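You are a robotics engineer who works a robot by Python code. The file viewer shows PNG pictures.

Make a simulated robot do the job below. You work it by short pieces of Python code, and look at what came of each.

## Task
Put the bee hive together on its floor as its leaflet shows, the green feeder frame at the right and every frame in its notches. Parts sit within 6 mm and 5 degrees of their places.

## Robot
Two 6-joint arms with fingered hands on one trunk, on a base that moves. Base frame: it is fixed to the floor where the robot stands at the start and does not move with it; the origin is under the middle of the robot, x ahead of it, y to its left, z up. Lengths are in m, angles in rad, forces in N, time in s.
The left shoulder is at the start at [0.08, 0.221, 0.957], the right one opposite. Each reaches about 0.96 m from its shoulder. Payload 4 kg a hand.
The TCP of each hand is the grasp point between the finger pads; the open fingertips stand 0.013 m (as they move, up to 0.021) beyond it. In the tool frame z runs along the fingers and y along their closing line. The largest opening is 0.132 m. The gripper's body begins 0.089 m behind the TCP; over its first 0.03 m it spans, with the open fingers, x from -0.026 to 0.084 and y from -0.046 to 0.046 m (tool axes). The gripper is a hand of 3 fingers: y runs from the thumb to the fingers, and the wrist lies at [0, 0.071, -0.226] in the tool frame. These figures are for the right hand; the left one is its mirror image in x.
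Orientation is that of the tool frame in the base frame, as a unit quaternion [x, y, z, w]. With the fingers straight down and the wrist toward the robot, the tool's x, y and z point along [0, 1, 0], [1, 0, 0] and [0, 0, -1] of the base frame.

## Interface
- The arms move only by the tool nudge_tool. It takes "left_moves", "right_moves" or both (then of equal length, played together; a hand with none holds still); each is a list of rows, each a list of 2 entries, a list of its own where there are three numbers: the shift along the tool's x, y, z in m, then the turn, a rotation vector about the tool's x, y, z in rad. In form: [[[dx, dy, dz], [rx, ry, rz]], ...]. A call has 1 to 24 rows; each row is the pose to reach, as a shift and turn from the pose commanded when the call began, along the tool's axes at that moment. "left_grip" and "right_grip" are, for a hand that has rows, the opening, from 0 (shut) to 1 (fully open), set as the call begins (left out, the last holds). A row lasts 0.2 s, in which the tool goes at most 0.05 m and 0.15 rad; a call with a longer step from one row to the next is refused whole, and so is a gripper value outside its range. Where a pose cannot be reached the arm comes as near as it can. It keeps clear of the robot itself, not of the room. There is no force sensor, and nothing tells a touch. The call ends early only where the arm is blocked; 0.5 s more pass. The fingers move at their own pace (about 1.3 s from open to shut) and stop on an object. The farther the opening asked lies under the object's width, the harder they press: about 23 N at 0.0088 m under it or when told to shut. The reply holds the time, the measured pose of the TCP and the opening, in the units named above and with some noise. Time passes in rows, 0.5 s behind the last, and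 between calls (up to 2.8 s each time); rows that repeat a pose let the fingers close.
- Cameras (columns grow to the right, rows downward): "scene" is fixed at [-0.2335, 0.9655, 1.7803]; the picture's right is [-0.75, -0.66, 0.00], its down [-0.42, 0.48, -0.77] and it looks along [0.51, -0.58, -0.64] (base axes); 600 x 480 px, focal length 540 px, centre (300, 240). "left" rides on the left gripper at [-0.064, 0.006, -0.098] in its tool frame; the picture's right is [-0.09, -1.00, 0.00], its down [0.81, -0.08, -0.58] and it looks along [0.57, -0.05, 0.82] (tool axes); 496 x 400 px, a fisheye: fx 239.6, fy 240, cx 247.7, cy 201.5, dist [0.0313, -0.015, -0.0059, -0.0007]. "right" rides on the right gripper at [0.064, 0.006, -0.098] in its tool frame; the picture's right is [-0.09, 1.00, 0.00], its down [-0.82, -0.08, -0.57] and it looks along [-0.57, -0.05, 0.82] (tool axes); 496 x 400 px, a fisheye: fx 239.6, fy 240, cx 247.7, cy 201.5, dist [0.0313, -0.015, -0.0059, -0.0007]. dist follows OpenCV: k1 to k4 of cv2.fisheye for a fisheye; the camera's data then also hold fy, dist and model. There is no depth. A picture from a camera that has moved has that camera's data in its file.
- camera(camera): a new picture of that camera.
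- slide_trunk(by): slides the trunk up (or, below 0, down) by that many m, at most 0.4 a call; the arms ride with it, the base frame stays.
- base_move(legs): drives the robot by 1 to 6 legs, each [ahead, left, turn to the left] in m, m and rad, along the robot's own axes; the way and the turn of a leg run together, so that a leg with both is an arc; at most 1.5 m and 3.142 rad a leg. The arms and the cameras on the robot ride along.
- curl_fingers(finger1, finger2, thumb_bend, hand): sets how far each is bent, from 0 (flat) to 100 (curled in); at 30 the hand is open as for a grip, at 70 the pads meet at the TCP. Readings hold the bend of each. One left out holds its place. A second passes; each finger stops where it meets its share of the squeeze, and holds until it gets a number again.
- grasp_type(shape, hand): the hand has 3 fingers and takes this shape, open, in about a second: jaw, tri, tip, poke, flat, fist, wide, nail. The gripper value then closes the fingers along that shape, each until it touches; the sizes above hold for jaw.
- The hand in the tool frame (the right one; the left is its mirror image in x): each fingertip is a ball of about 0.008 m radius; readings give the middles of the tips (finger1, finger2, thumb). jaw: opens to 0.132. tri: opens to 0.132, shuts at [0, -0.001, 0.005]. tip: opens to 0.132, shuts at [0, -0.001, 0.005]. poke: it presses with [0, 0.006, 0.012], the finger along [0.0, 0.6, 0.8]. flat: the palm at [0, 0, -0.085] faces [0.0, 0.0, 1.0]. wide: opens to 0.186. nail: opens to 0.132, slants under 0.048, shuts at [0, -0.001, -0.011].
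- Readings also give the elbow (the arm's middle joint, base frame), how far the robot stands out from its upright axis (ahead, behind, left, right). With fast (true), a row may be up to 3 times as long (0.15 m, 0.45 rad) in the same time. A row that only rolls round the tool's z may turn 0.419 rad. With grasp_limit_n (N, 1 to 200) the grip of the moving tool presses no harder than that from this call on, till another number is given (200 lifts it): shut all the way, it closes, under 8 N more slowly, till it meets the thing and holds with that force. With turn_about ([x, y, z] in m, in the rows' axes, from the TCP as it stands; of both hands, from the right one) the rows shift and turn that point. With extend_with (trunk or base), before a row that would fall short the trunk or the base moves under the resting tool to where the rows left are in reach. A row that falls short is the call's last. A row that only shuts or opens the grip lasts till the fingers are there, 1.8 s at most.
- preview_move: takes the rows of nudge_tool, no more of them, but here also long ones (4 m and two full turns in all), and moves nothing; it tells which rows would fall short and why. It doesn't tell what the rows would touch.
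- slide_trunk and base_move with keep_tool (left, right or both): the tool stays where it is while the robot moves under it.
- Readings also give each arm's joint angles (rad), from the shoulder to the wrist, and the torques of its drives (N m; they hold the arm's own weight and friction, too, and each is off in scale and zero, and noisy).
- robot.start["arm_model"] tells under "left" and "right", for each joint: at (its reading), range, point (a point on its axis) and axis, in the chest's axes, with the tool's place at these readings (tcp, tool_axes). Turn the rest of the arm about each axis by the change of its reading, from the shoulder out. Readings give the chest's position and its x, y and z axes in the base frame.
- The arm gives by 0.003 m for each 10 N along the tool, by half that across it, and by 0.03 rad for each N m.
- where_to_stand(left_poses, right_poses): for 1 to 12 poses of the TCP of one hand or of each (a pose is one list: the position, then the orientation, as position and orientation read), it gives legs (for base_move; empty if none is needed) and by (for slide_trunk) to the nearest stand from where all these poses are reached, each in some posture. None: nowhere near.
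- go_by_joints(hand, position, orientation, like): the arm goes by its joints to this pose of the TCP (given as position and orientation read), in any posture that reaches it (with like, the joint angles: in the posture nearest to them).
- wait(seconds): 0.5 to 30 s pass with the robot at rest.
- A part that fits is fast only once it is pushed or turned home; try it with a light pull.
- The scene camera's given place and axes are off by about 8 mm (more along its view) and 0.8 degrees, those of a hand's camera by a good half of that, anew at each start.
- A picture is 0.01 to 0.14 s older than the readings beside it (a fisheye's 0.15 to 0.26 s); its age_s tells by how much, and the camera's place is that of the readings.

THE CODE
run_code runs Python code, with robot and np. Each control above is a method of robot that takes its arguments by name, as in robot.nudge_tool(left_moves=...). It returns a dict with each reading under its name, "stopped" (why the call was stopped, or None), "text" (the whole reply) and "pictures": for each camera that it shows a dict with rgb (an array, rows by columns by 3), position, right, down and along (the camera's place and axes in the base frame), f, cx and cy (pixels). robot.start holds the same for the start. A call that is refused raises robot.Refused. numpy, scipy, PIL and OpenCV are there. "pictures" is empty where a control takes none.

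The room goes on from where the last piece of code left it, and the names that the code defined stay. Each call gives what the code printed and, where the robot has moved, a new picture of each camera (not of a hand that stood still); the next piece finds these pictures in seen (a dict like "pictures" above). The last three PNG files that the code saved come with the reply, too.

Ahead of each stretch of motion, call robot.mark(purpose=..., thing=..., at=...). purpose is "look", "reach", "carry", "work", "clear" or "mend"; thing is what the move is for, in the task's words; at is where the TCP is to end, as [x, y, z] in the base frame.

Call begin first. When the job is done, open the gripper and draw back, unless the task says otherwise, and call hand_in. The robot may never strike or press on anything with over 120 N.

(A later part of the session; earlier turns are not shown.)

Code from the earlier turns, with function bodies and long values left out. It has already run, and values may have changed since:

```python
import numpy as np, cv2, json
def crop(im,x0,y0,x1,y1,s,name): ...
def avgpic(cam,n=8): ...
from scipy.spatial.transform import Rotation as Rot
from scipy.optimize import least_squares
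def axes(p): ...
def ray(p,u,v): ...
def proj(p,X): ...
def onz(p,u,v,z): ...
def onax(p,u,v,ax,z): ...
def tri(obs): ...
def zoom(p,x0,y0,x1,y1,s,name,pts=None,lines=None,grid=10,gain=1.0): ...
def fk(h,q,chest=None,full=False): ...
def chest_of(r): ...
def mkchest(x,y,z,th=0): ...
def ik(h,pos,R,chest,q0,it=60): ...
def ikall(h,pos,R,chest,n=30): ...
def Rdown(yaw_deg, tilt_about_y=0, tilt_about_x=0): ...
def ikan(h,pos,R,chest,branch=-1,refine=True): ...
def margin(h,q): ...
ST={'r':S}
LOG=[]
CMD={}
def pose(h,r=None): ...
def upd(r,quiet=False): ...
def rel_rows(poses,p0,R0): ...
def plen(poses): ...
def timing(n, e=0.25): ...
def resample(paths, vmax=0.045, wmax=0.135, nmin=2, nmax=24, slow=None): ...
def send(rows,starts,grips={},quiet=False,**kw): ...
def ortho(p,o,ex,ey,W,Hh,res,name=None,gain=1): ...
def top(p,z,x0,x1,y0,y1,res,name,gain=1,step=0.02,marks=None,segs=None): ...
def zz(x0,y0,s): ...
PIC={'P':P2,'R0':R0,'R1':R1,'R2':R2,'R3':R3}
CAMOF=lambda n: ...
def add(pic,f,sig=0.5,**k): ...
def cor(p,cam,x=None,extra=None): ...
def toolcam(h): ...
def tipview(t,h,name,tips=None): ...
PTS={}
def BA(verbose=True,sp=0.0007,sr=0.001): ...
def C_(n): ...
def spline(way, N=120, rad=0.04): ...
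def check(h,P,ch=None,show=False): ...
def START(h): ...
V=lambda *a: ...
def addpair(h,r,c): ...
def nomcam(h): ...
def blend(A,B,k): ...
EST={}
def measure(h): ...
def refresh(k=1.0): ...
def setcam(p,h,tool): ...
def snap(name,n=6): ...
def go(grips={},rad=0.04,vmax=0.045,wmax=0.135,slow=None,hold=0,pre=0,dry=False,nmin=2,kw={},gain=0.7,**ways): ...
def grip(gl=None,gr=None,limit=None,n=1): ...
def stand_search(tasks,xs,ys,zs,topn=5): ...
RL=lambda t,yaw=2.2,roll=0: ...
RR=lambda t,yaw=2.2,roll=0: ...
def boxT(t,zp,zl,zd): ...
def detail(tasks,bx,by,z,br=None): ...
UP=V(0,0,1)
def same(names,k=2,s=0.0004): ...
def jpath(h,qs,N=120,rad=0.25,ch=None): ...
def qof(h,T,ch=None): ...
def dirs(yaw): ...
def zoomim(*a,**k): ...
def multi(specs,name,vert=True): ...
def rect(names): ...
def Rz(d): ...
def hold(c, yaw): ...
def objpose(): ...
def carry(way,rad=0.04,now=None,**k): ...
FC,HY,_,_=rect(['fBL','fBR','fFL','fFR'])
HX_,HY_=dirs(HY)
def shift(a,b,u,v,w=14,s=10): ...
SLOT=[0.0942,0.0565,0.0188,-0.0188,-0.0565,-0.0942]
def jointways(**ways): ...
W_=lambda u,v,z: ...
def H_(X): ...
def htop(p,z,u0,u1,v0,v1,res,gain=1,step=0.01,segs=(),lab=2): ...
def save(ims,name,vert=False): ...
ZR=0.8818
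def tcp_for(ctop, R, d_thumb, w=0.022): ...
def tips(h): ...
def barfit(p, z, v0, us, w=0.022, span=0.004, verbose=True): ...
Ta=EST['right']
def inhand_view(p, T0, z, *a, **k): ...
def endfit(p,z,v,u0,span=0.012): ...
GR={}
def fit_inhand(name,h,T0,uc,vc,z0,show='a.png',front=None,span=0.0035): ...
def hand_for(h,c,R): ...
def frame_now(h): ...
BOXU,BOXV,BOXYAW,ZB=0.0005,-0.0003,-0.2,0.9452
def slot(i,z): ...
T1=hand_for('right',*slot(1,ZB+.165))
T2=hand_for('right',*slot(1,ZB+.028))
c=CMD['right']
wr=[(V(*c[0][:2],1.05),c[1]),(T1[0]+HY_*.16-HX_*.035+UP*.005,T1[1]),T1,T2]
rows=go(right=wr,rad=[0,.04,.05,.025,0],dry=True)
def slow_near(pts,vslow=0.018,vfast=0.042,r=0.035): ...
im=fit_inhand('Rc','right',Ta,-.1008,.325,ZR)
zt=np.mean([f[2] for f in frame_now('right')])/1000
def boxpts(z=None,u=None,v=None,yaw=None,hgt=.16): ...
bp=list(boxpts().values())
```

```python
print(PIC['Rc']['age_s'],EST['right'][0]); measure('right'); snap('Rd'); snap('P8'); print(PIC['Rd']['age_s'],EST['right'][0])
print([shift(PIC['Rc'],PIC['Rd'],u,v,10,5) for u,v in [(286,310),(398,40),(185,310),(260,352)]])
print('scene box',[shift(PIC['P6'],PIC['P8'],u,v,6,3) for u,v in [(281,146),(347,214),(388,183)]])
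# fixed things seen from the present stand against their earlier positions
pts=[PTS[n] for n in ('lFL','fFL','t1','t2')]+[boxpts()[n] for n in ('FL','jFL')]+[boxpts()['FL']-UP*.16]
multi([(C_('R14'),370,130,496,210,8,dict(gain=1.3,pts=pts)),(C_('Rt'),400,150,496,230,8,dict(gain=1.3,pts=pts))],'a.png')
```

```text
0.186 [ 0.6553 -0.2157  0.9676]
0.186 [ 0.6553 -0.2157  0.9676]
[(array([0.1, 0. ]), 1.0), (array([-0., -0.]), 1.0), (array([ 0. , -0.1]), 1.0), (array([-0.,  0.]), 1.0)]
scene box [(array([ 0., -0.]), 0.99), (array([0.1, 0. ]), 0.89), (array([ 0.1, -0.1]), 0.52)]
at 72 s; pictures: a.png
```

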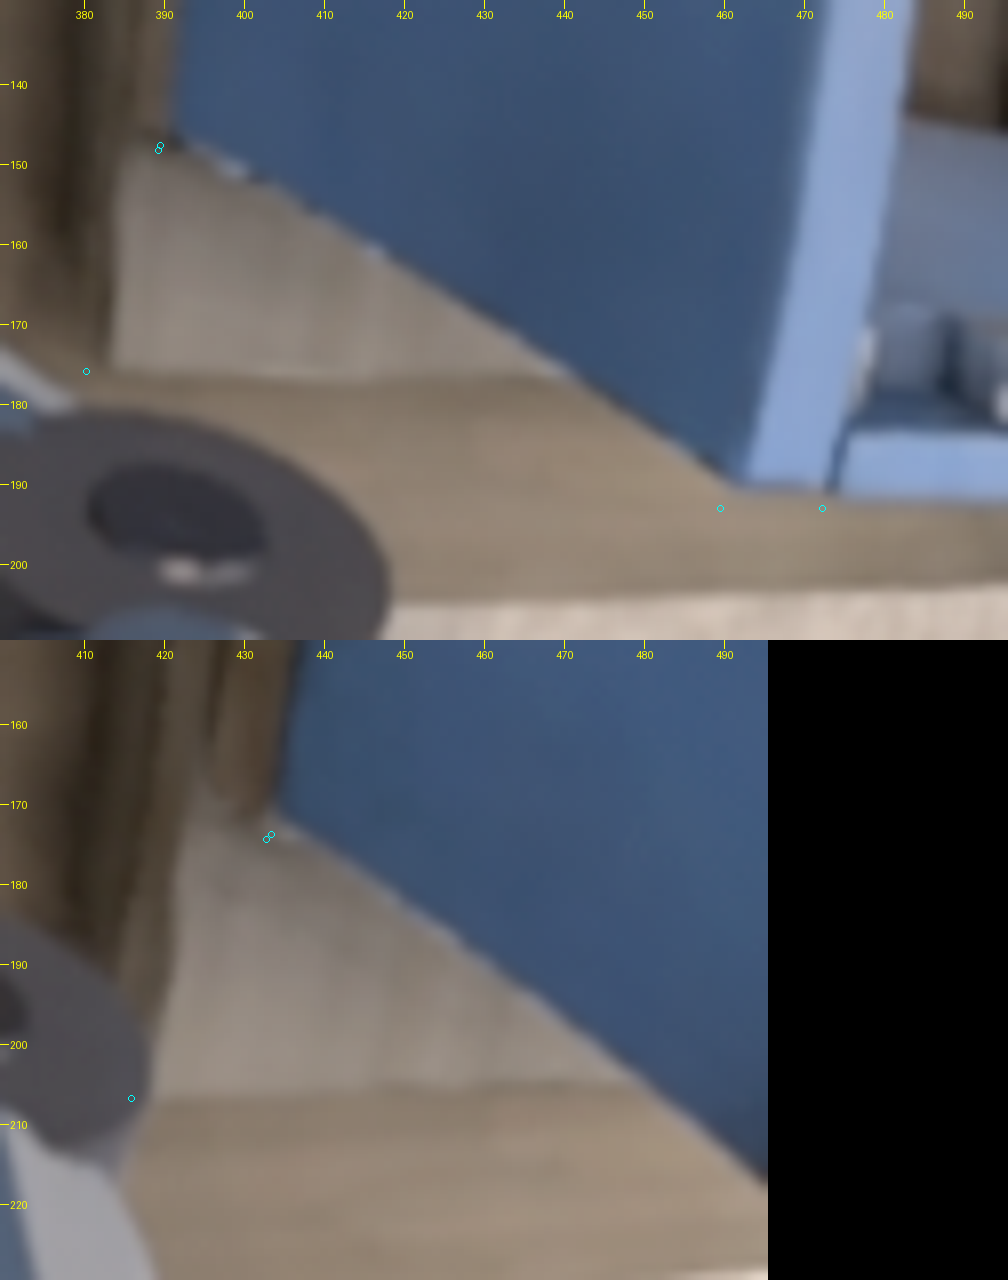

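```python
def settle(t=0.5):
    r=upd(robot.wait(seconds=t),True)
    for h in ('left','right'):
        old=EST[h]; e=measure(h); EST[h]=blend(old,e,0.65); CMD[h]=blend(CMD[h],EST[h],0.5)
settle(); snap('Rd'); print(EST['right'][0],pose('right')[0])
print([shift(PIC['Rc'],PIC['Rd'],u,v,10,5) for u,v in [(286,310),(398,40),(185,310),(260,352)]])
multi([(C_('Rd'),165,275,475,345,4.4,dict(gain=1.5,pts=bp)),(C_('Rd'),250,10,470,80,5,dict(gain=1.5,pts=bp))],'a.png')
```

```text
[ 0.6554 -0.2158  0.9676] [ 0.6553 -0.2164  0.9674]
[(array([-0.2,  1.3]), 0.94), (array([0.1, 0.2]), 0.99), (array([-0.2,  1.1]), 1.0), (array([-0.1,  0.1]), 1.0)]
at 73 s; pictures: scene, a.png
```

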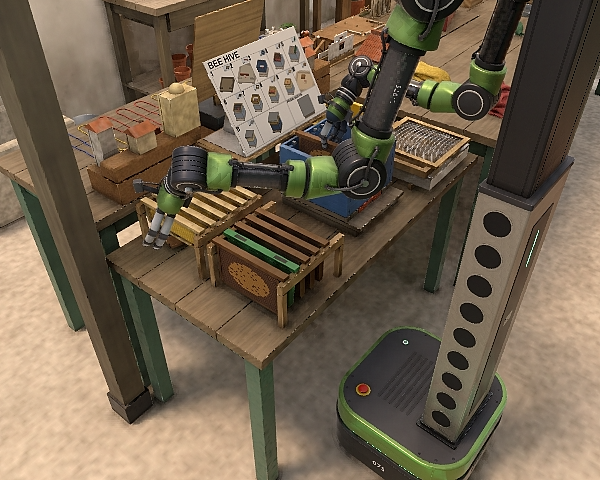

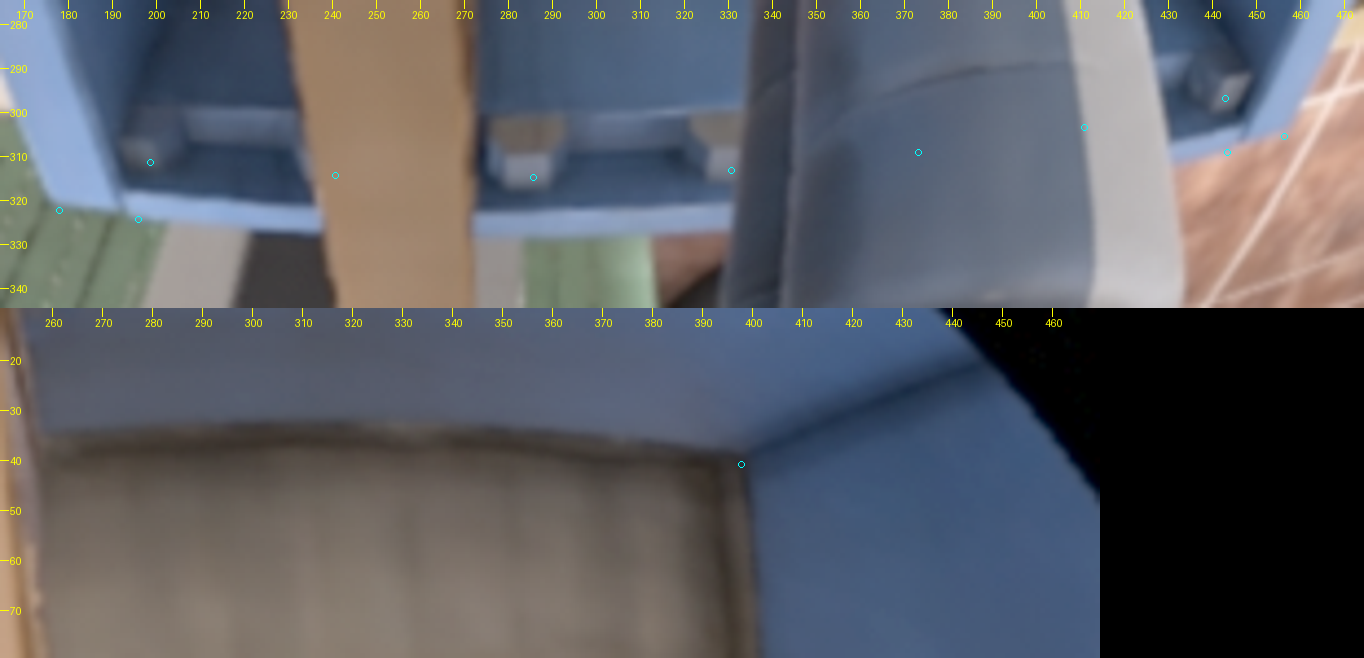

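```python
ZR=0.8832; BOXU,BOXV=0.0025,0.0003
import inspect
_endfit=endfit
def endfit(p,z,v,u0,span=0.02): return _endfit(p,z,v,u0,span)
im=fit_inhand('Rd','right',Ta,-.1002,.325,ZR); print(frame_now('right'))
def hand_level(h,i,z):
    # keep the hand's lean; set the frame's centre and heading
    p,R=CMD[h]; Rf=R@GR[h][1]; yaw=np.degrees(np.arctan2(Rf[1,0],Rf[0,0])); Rt=Rz(HY+BOXYAW-yaw)@R
    return slot(i,z)[0]-Rt@GR[h][0],Rt
T3=hand_level('right',1,0.9435)
go(right=[(T3[0]+UP*.018,T3[1]),T3],vmax=0.008,rad=.005,gain=0.0,hold=1)
snap('Re'); print(frame_now('right'),ST['r']['right_joint torques'],LOG[-2]['right_joint torques'])
save([htop(C_('Re'),ZB-.002,-.15,.1,-.02,.15,.00022,1.3),im],'a.png')
```

```text
in hand: dv 0.3 mm dz -0.8 mm yaw 1.90 pitch(front up) 4.60; end -141.2; res [-0.2  0.  -0.3  0.4 -0.7  0.7 -0.2  1.5 -0.4 -0.   1.1 -1.5  0.5 -0.6  0.2 -0.8  1.5]
(array([126.7726,  58.047 , 965.2668]), array([-122.9414,   57.6649,  977.2154]))
t 73.8 rows 5 stopped None chest z 1.5672
   right [ 0.6555 -0.2169  0.9415] err mm [-0.5 -0.   1.6] deg [-0.05  0.09 -0.11] w 0.0191 q [-0.08  0.    0.    1.57 -2.34  1.36 -1.66]
(array([126.8656,  56.0967, 938.9839]), array([-122.8296,   57.4464,  951.2503])) [-1.13, 10.71, -0.79, 7.32, 0.24, -0.22, 0.04] [-1.04, 10.71, -0.47, 7.89, 0.41, -0.11, 0.07]
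at 74 s; pictures: scene, right, a.png
```

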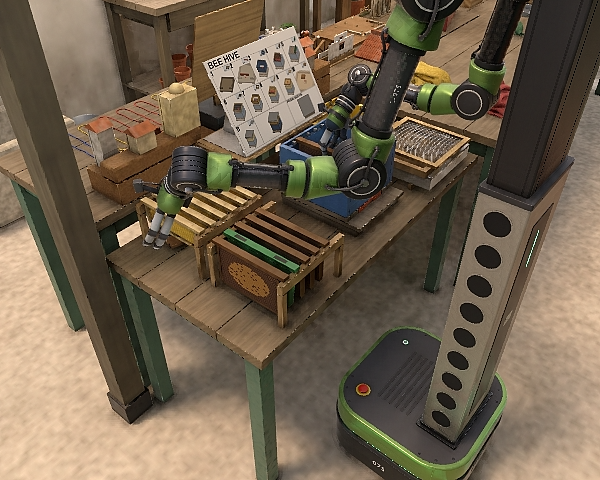

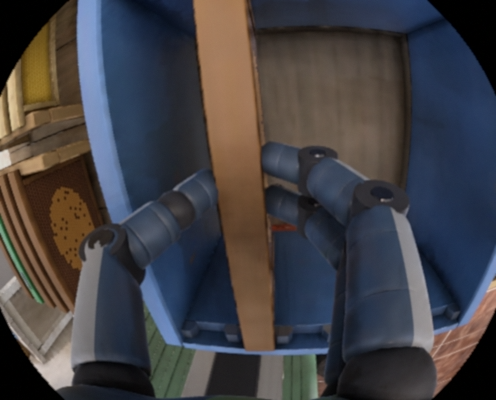

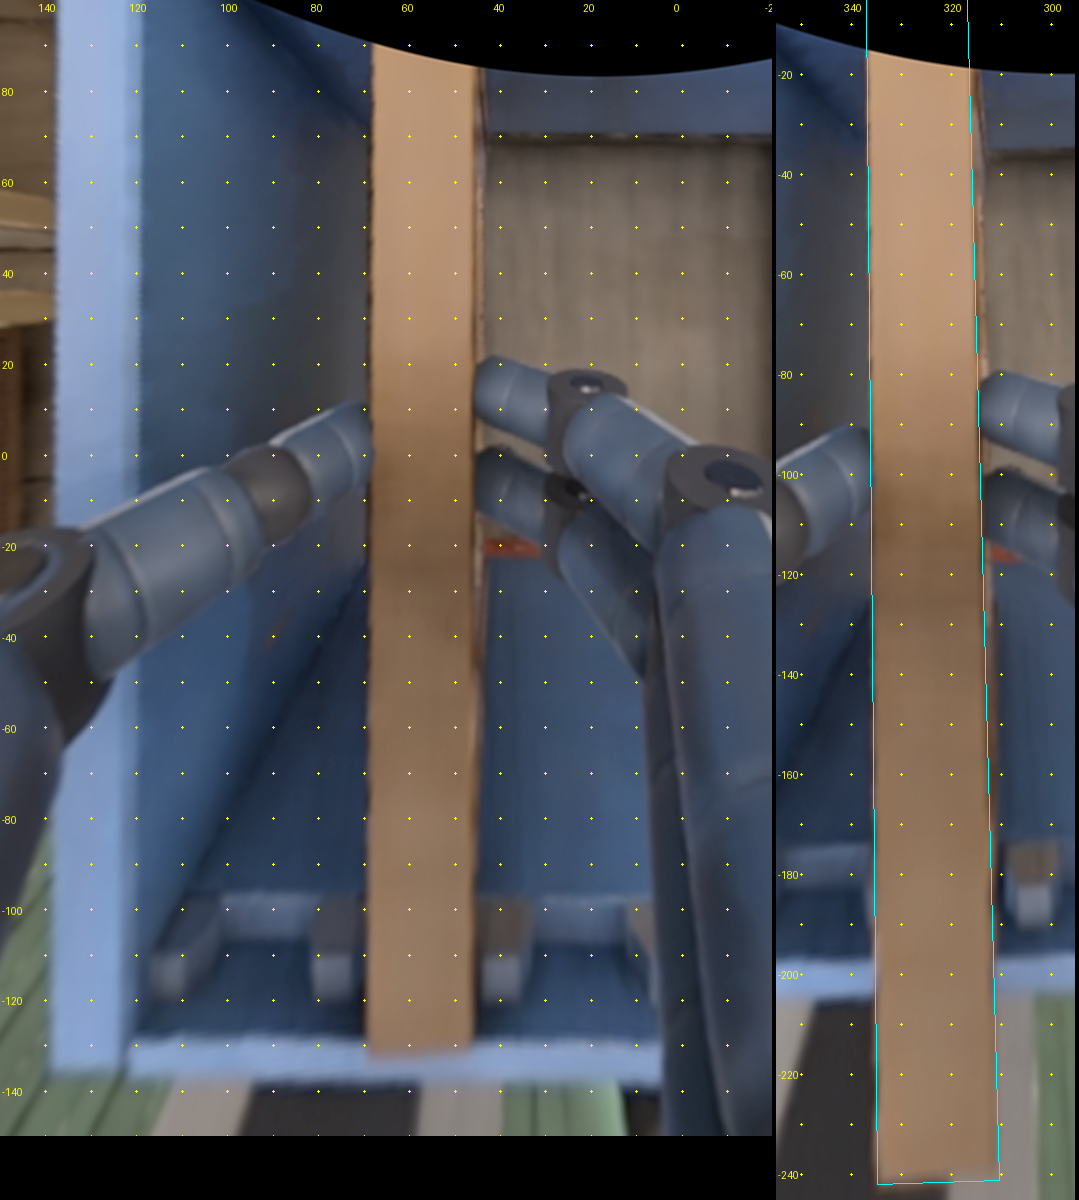

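```python
robot.mark(purpose='clear',thing='brown frame',at=(T3[0]+UP*.06).tolist())
grip(gr=0.215)
snap('Rf'); snap('P8')
save([htop(C_('Rf'),ZB-.002,-.15,.1,-.02,.15,.00022,1.3),zoomim(PIC['P8'],275,110,345,170,9)],'a.png')
```

```text
t 74.8 right [ 0.6546 -0.2173  0.9405] w 0.0265 [[0.0112, 0.0205, 0.0043], [-0.0125, 0.0207, 0.005], [0.0001, -0.0209, 0.0027]] [-1.22, 10.22, -0.26, 7.19, 0.17, 0.1, 0.13]
at 75 s; pictures: scene, right, a.png
```

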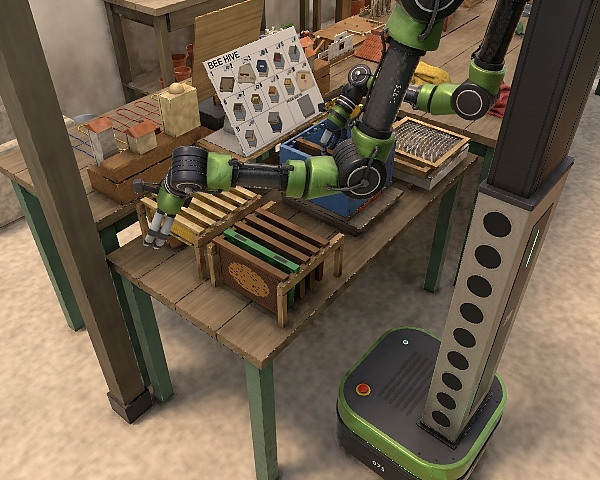

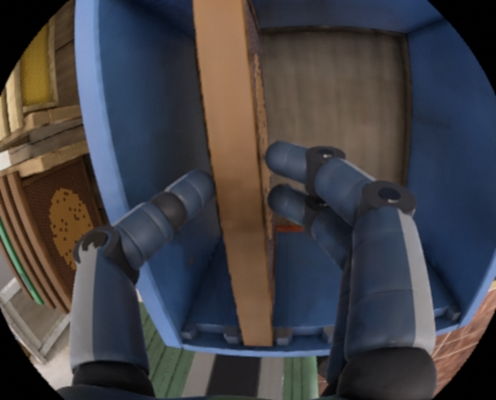

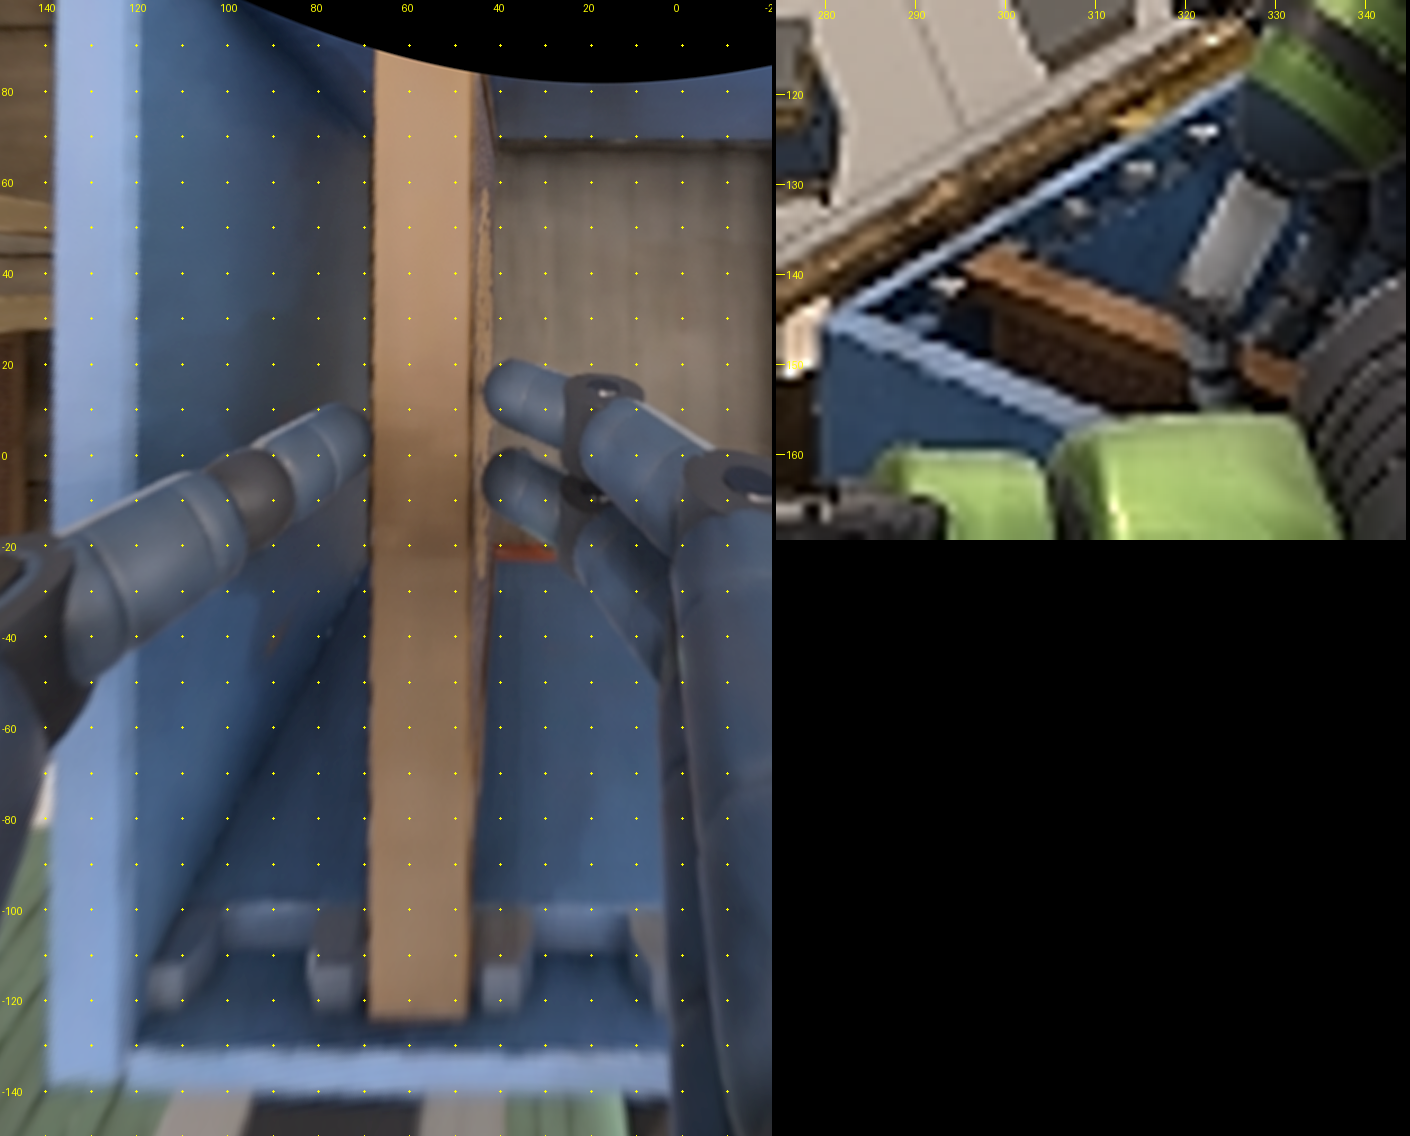

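```python
GRPRIOR={'right':GR['right']}
RU=-.1002
def approach(h,R,uc,vc,ztop,d,zsafe,opening=0.21,thing='brown frame',via=None):
    g=tcp_for(W_(uc,vc,ztop),R,d); c=CMD[h]
    robot.mark(purpose='reach',thing=thing,at=g.tolist())
    way=[(V(*c[0][:2],max(zsafe,c[0][2]+.01)),c[1])]+(via or [])+[(V(*g[:2],max(zsafe-.01,ztop+.06)),R),(g+UP*.018,R)]
    go(**{h:way},rad=[0,.03]+[.06]*len(via or [])+[.05,0],slow=slow_near([c[0],g+UP*.018],0.016,0.045,0.03),hold=2,grips={h:opening})
    return look_bar(h,uc,vc,ztop)
def look_bar(h,uc,vc,ztop):
    n=h[0].upper()+'t'; snap(n); q=C_(n)
    E=barfit(q,ztop,vc,uc+np.array([.07,.05,.03,-.05,-.075,-.1]),span=.0045)
    sg=1 if h=='right' else -1
    # the edge on the thumb's side is the clean one
    e=E[:,1]-.011 if h=='right' else E[:,3]+.011
    k=np.polyfit(E[:,0]-uc,e,1); ue,_=endfit(q,ztop,k[1]-.125*k[0],uc-.125,.008)
    cam=H_(q['position']); dz=(cam[2]-ztop)*(1-(uc-.125-cam[0])/(ue-cam[0]))
    print(' bar v %.1f yaw %.2f end %.1f -> top is %.1f mm higher than taken'%(k[1]*1e3,np.degrees(k[0]),(ue-uc)*1e3,dz*1e3)); print(tips(h)*1000)
    save([htop(q,ztop,uc-.14,uc+.1,vc-.06,vc+.06,.0002,1.3,segs=[((uc+.1,k[1]+.1*k[0]+s),(uc-.125,k[1]-.125*k[0]+s)) for s in(.011,-.011)])],'a.png')
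    return k[1],np.degrees(k[0]),dz
refresh(0.7)
RF=RR(8,HY,5)
B=approach('right',RF,RU+.0015,.3700,ZR,.004,0.985)
```

```text
t 78.0 rows 15 stopped None chest z 1.5672
   right [0.5452 0.0936 0.8988] err mm [ 0.2  1.2 -0.8] deg [-0.08 -0.18 -0.15] w 0.0269 q [-0.88  0.22  0.    1.19 -2.56  0.79 -1.07]
   u -29  L 380.9 (12.8)  R 360.0 (6.2)  w 20.9  mid 370.4
   u -49  L 380.9 (11.4)  R 357.6 (7.1)  w 23.3  mid 369.2
   u -69  L 380.8 (9.7)  R 357.4 (5.6)  w 23.4  mid 369.1
   u -149  L 380.8 (6.8)  R 357.4 (5.1)  w 23.4  mid 369.1
   u -174  L 380.8 (5.6)  R 358.0 (6.2)  w 22.8  mid 369.4
   u -199  L 380.8 (4.7)  R 359.0 (2.3)  w 21.8  mid 369.9
 bar v 369.8 yaw 0.03 end -127.8 -> top is 1.9 mm higher than taken
[[ -86.1892  350.1393  893.5508]
 [-110.322   351.05    890.6649]
 [ -98.8187  394.5763  897.1006]]
at 78 s; pictures: scene, right, a.png
```

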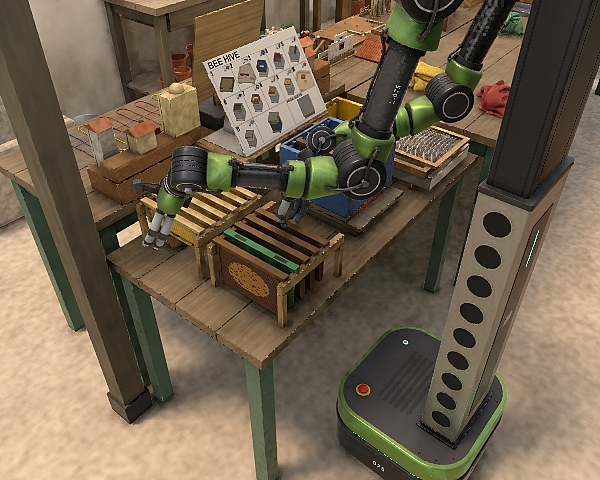

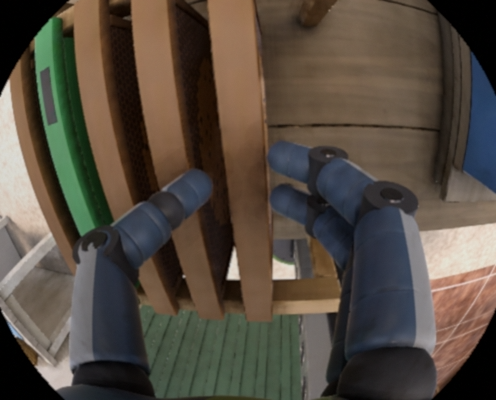

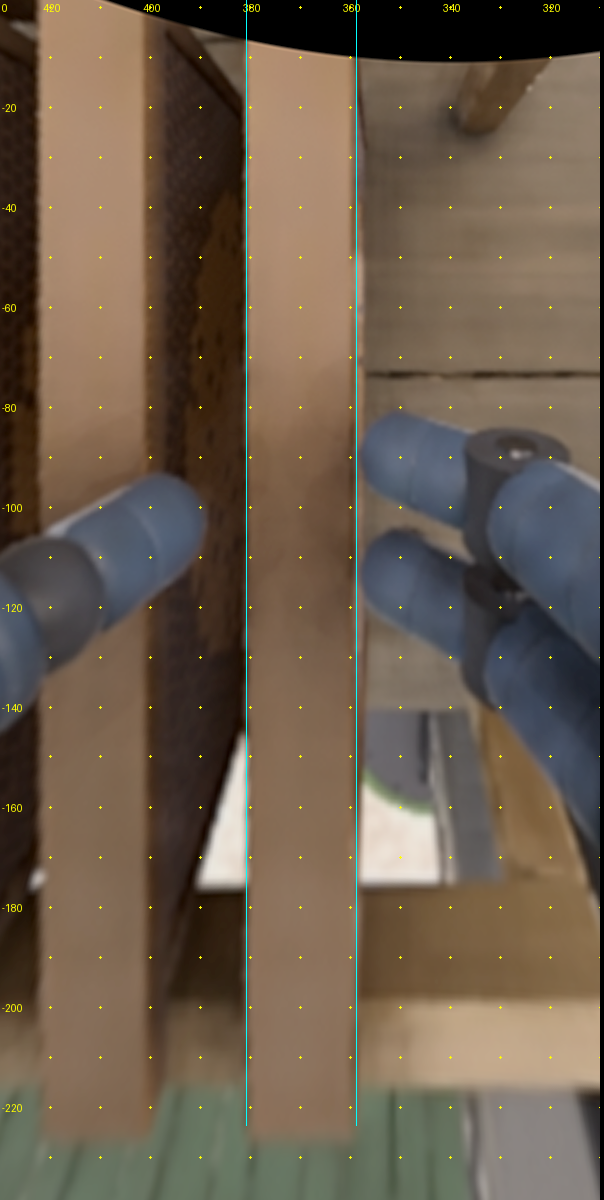

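```python
def take(h,R,uc,vc,ztop,d,du=0.0015):
    g=tcp_for(W_(uc+du,vc,ztop),R,d)
    go(**{h:[(g,R)]},vmax=0.010); t=tips(h); print(t*1000)
    if t[:,2].max()>ztop-0.0012:
        print('too shallow'); return None
    grip(**{'gl' if h=='left' else 'gr':0}); print(tips(h)*1000)
    T=blend(EST[h],CMD[h],0.3); n=h[0].upper()+'a'; snap(n)
    im=fit_inhand(n,h,T,uc,vc,ztop); save([im,htop(C_(n),ztop,uc-.145,uc+.095,vc-.07,vc+.07,.0002,1.3)],'a.png')
    return (T,uc,vc,ztop)
TK=take('right',RF,RU,.3700,.8837,.004)
```

```text
t 79.0 rows 2 stopped None chest z 1.5669
   right [0.5443 0.0919 0.8823] err mm [-0.7 -0.5  0.3] deg [-0.06 -0.31 -0.16] w 0.0268 q [-0.87  0.23  0.    1.12 -2.52  0.75 -1.11]
[[ -87.1424  348.3927  877.1527]
 [-111.2685  349.309   874.213 ]
 [ -99.6669  392.0737  881.3436]]
t 80.3 right [0.5446 0.0923 0.8829] w 0.0196 [[0.0122, 0.0176, 0.0046], [-0.0119, 0.0175, 0.0052], [0.0004, -0.0165, 0.0025]] [-0.82, 15.38, -0.32, 7.42, -0.08, -0.34, 0.12]
[[ -86.8216  352.3748  878.6487]
 [-110.5923  352.5651  874.6365]
 [ -99.1569  386.192   881.9193]]
 in hand: dv -0.1 mm dz -1.1 mm yaw 0.56 pitch(front up) 1.33; end -128.0; res [-0.4  0.2 -0.4  0.9 -0.4  1.1 -0.2 -1.7  0.5 -1.   0.2  1.4 -0.4  0.3  0.1 -1.1  0.4]
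at 80 s; pictures: scene, right, a.png
```

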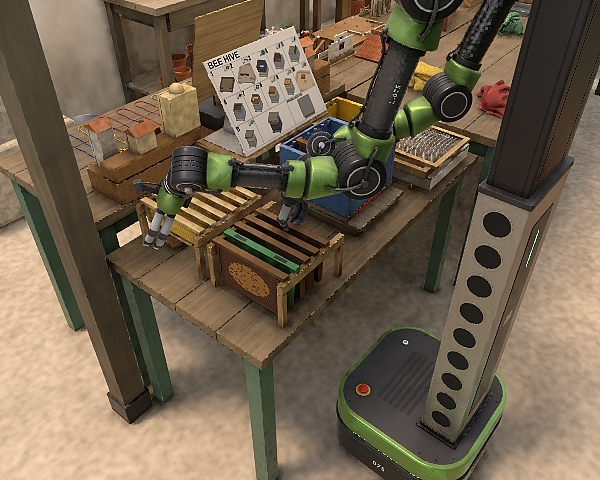

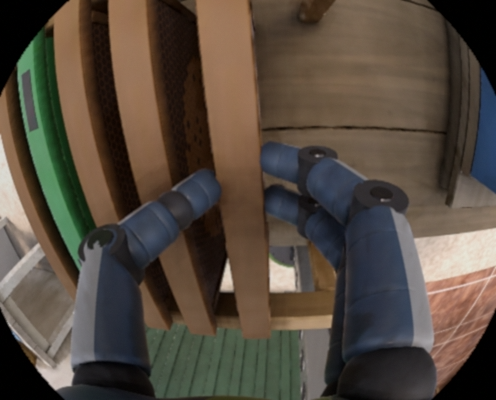

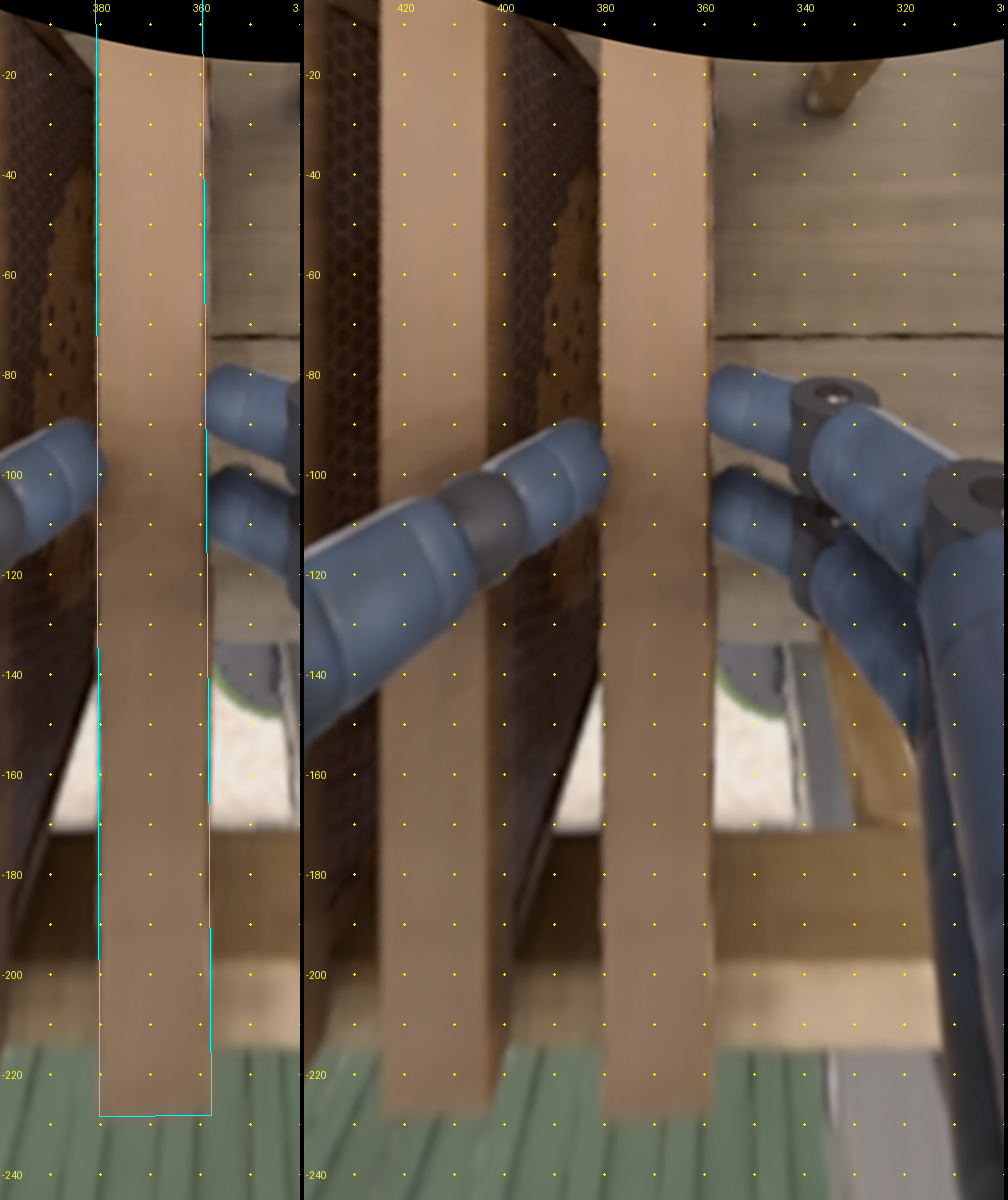

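```python
def bring(h,i,depth,side,thing='brown frame',zclear=None,above=0.026,dry=False,mid=None):
    # lift out of the rack, cross to slot i, lower till the lugs are just above the teeth
    c=CMD[h]; T2=hand_level(h,i,ZB+above); T1=(hand_level(h,i,ZB+depth+.02)[0]+HY_*side,T2[1])
    robot.mark(purpose='carry',thing=thing,at=(T2[0]-UP*above).tolist())
    zc=zclear or c[0][2]+depth+.005
    m=mid if mid is not None else W_(H_(T1[0])[0]*.5+H_(c[0])[0]*.5,.215,T1[0][2]+.004)
    way=[(V(*c[0][:2],zc),c[1]),(m,T1[1]),T1,(T2[0]+UP*.012,T2[1]),T2]
    r=go(**{h:way},rad=[0,.03,.05,.014,.01,0],slow=slow_near([c[0],T1[0],T2[0]],.018,.047,.03),hold=1,dry=dry)
    if dry: return r
    settle(); return look_slot(h,i)
def look_slot(h,i):
    n=h[0].upper()+'c'; snap(n); im=fit_inhand(n,h,*TK); fn=frame_now(h); print(' frame',fn,' slot v',(BOXV+SLOT[i])*1000)
    q=C_(n); v=BOXV+SLOT[i]; D=boxpts(); ms=[]
    for k in ('kf%d'%j for j in range(7)):
        x=H_(D[k]); ms+=[((x[0]-.005,x[1]+s),(x[0]+.005,x[1]+s)) for s in(.0045,-.0045)]
    cs=[H_(D[k])[:2] for k in ('BL','FL','FR','BR')]
    save([htop(q,ZB-.0052,-.14,-.09,v-.085,v+.085,.000125,1.4,step=.005,segs=ms),htop(q,ZB,-.15,.1,-.15,.15,.0003,1.3,segs=list(zip(cs[:-1],cs[1:])))],'a.png',True)
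    save([im],'b.png')
bring('right',2,.147,-.010)
```

```text
t 85.2 rows 21 stopped None chest z 1.5667
   right [ 0.6612 -0.2543  0.9705] err mm [ 2.3  0.6 -0.8] deg [-0.14  0.29  0.31] w 0.0195 q [ 0.    0.06  0.    1.61 -2.35  1.55 -1.62]
 in hand: dv -0.3 mm dz -0.2 mm yaw 1.16 pitch(front up) 0.19; end -125.3; res [ 0.2 -0.3 -0.1  0.2 -0.4  0.5  0.1  0.3 -0.2 -0.4 -0.5  0.1  0.8 -0.1  0.  -0.2  0.1]
 frame (array([129.7246,  20.9072, 970.3623]), array([-120.2483,   17.8215,  972.3686]))  slot v 19.1
at 86 s; pictures: scene, right, a.png, b.png
```

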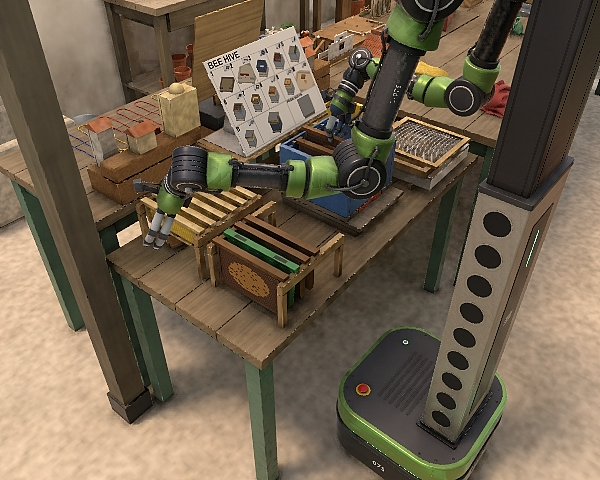

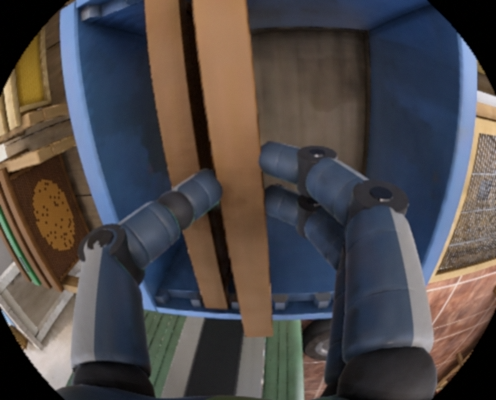

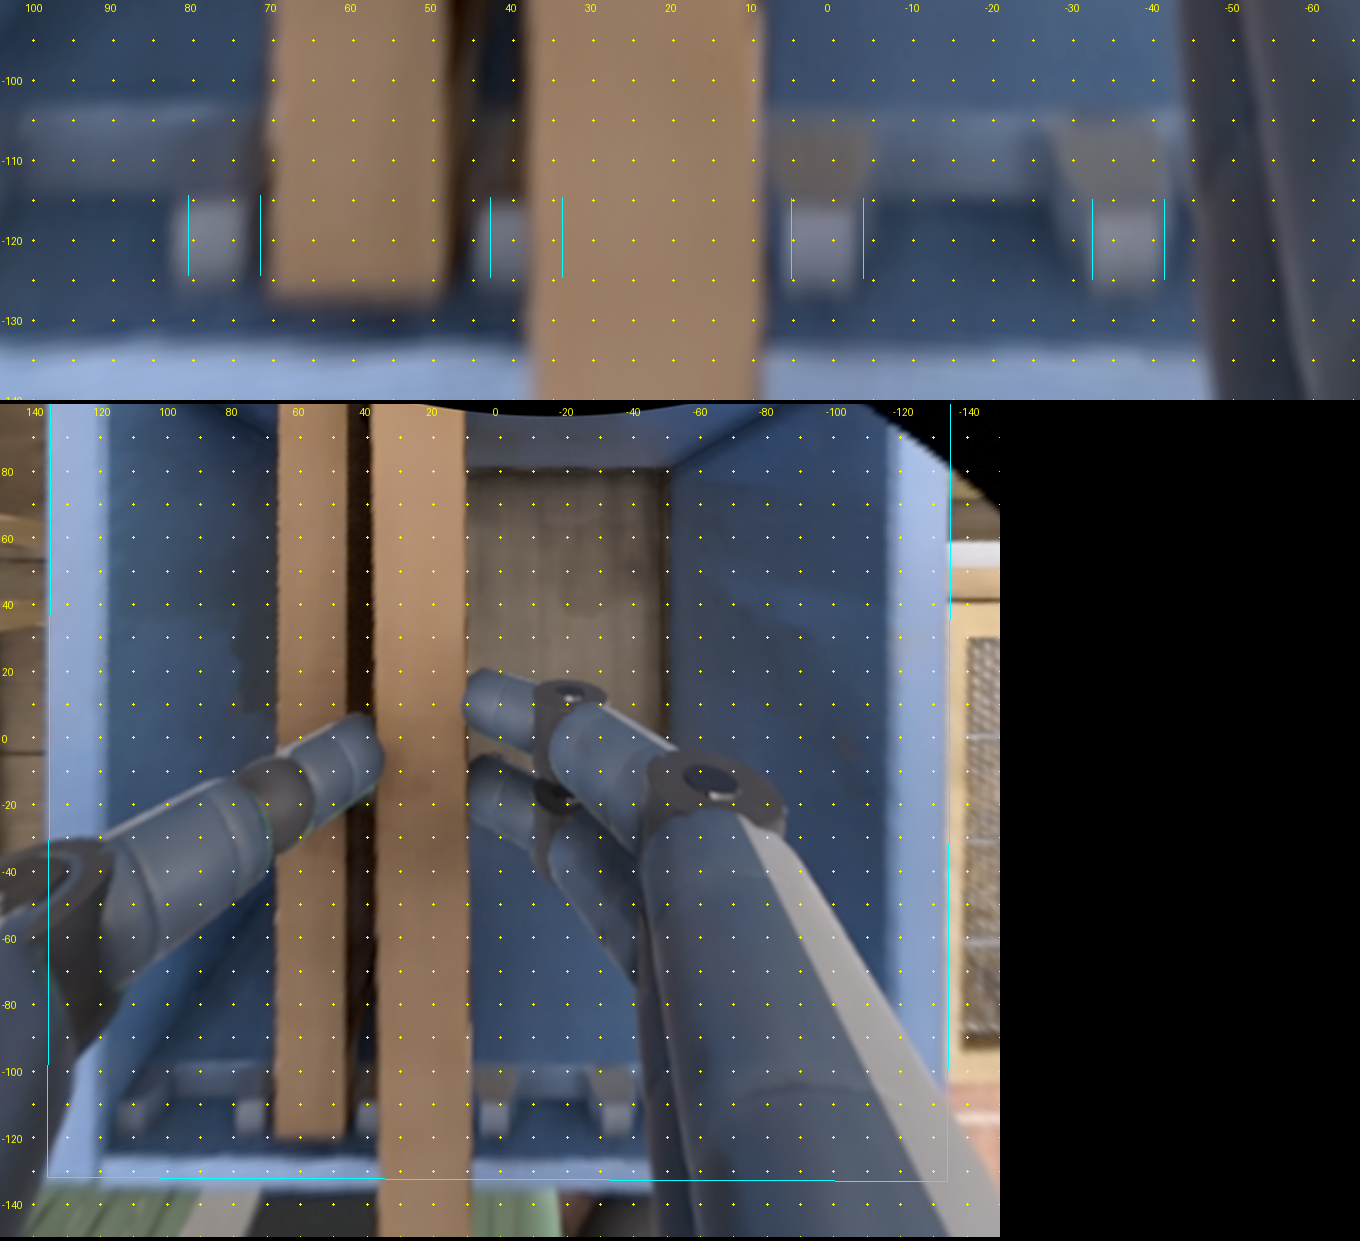

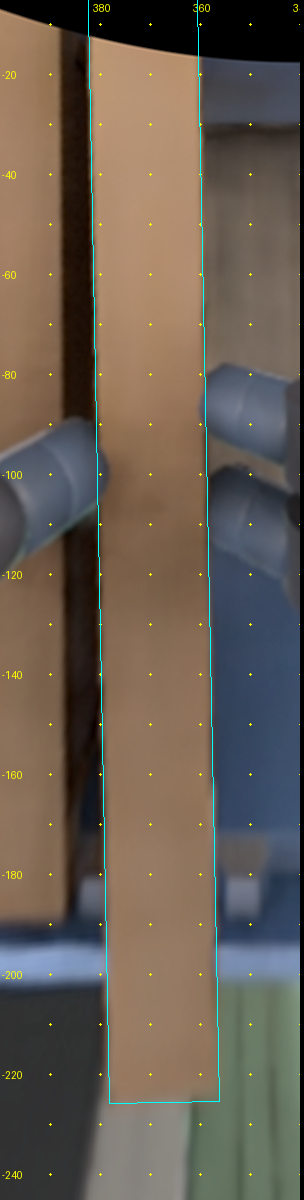

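```python
def seat(h,i,z,release=True,mode='fingers',thing='brown frame'):
    T3=hand_level(h,i,z)
    go(**{h:[(T3[0]+UP*.016,T3[1]),T3]},vmax=0.009,rad=.004,gain=0.0,hold=1)
    print(' frame',frame_now(h),'slot v',(BOXV+SLOT[i])*1000,ST['r'][h+'_joint torques'],ST['r'][h+'_bend'])
    n=h[0].upper()+'e'; snap(n); v=BOXV+SLOT[i]
    ims=[htop(C_(n),ZB-.002,-.145,.1,v-.055,v+.055,.0002,1.3)]
    if release: ims+=let_go(h,i,mode,thing)
    save(ims,'a.png')
def let_go(h,i,mode,thing):
    robot.mark(purpose='clear',thing=thing,at=(CMD[h][0]+UP*.05).tolist()); v=BOXV+SLOT[i]
    if mode=='fingers':
        upd(robot.curl_fingers(finger1=60.5,finger2=60.5,hand=h),True); measure(h)
    else: grip(**{'gl' if h=='left' else 'gr':mode})
    n=h[0].upper()+'f'; snap(n); print(ST['r'][h+'_fingertips'])
    return [htop(C_(n),ZB-.002,-.145,.1,v-.055,v+.055,.0002,1.3)]
BOXU,BOXV,ZB=0.002,0.001,0.946
seat('right',2,0.9462)
snap('P8'); zoom(PIC['P8'],275,110,345,170,9,'b.png')
```

```text
t 86.9 rows 5 stopped None chest z 1.5667
   right [ 0.6588 -0.254   0.9452] err mm [ 0.3  0.  -0.3] deg [ 0.16 -0.1  -0.01] w 0.0195 q [ 0.    0.05  0.    1.54 -2.35  1.49 -1.66]
 frame (array([127.3261,  19.375 , 945.2448]), array([-122.6686,   20.2656,  946.6118])) slot v 19.8 [-1.09, 11.78, -0.13, 7.5, 0.41, -0.05, 0.0] [65.0, 65.0, 64.0]
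[[0.0121, 0.0252, 0.0046], [-0.0118, 0.0254, 0.0053], [0.0004, -0.0165, 0.0025]]
at 88 s; pictures: scene, right, a.png, b.png
```

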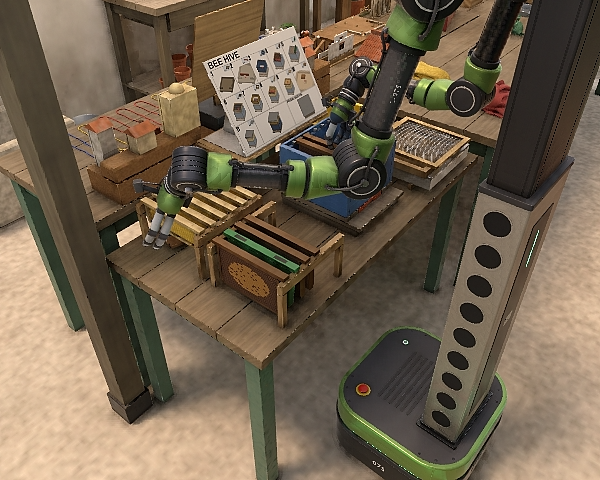

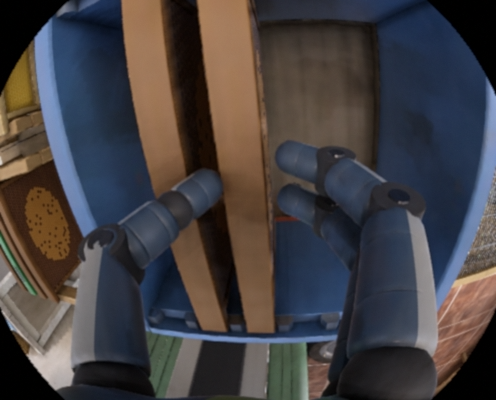

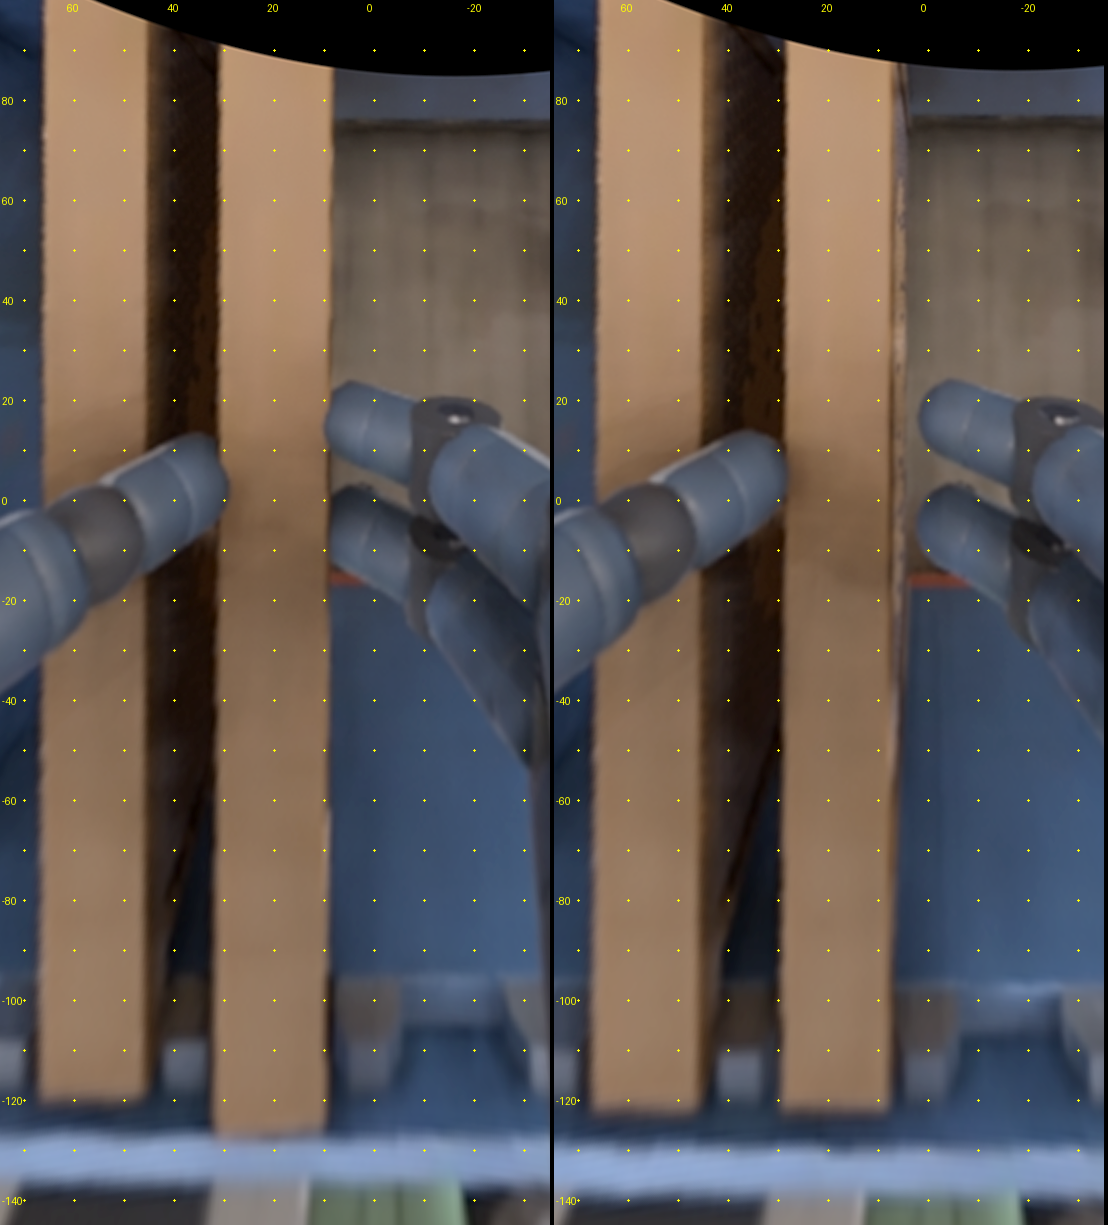

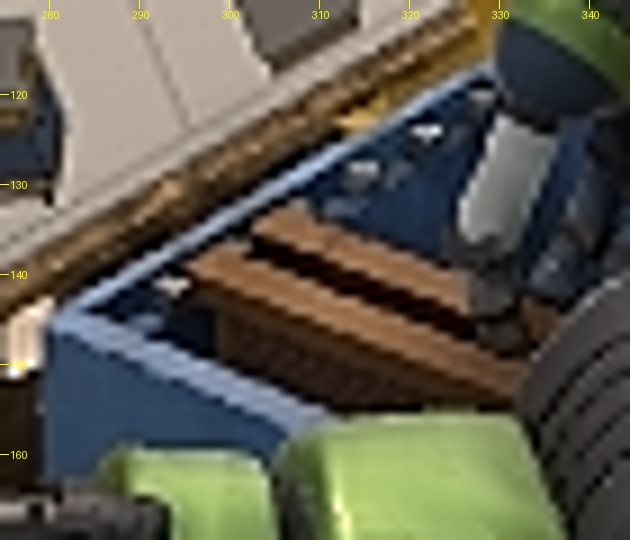

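```python
def clear_up(h,dz=0.03,dv=0.0):
    c=CMD[h]; go(**{h:[(c[0]+UP*dz+HY_*dv,c[1])]},vmax=0.022,gain=0.5)
def approach(h,R,uc,vc,ztop,d,zsafe,opening=0.21,thing='brown frame',via=None,du=.0015,dv=0,other={}):
    g=tcp_for(W_(uc+du,vc+dv,ztop),R,d); c=CMD[h]
    robot.mark(purpose='reach',thing=thing,at=g.tolist())
    way=(via if via is not None else [(W_(H_(c[0])[0]*.5+uc*.5,.19,max(zsafe,c[0][2])),R)])+[(V(*g[:2],ztop+.065),R),(g+UP*.018,R)]
    go(**{h:way},**other,rad=[0]+[.06]*(len(way)-2)+[.045,0],slow=slow_near([g+UP*.018],0.016,0.047,0.03),hold=2,grips={h:opening})
    return look_bar(h,uc,vc,ztop)
clear_up('right',0.03)
ZR=0.8838
B=approach('right',RF,RU,.4135,ZR,.004,0.98,opening=0.2,dv=-.001)
```

```text
t 89.0 rows 2 stopped None chest z 1.5667
   right [ 0.6583 -0.2554  0.9753] err mm [-0.1 -1.3 -0.2] deg [ 0.17 -0.1  -0.02] w 0.0281 q [ 0.    0.04  0.    1.64 -2.35  1.55 -1.6 ]
t 92.1 rows 14 stopped None chest z 1.5667
   right [0.5437 0.1354 0.9019] err mm [0.  0.5 1.8] deg [ 0.27 -0.05 -0.09] w 0.0263 q [-0.93  0.32  0.    1.06 -2.57  0.73 -1.03]
   u -30  L 424.2 (12.8)  R 403.3 (5.6)  w 20.9  mid 413.7
   u -50  L 424.2 (11.0)  R 403.4 (6.2)  w 20.8  mid 413.8
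   u -70  L 424.1 (10.0)  R 400.0 (3.6)  w 24.1  mid 412.1
   u -150  L 426.7 (5.8)  R 400.1 (15.9)  w 26.6  mid 413.4
   u -175  L 424.0 (3.0)  R 400.9 (7.2)  w 23.1  mid 412.4
   u -200  L 424.3 (4.8)  R 402.5 (2.4)  w 21.8  mid 413.4
 bar v 413.5 yaw -0.21 end -124.8 -> top is -0.1 mm higher than taken
[[ -86.4349  391.8236  897.2693]
 [-110.8068  393.2383  893.2341]
 [ -98.2284  434.1697  900.6436]]
at 92 s; pictures: scene, right, a.png
```

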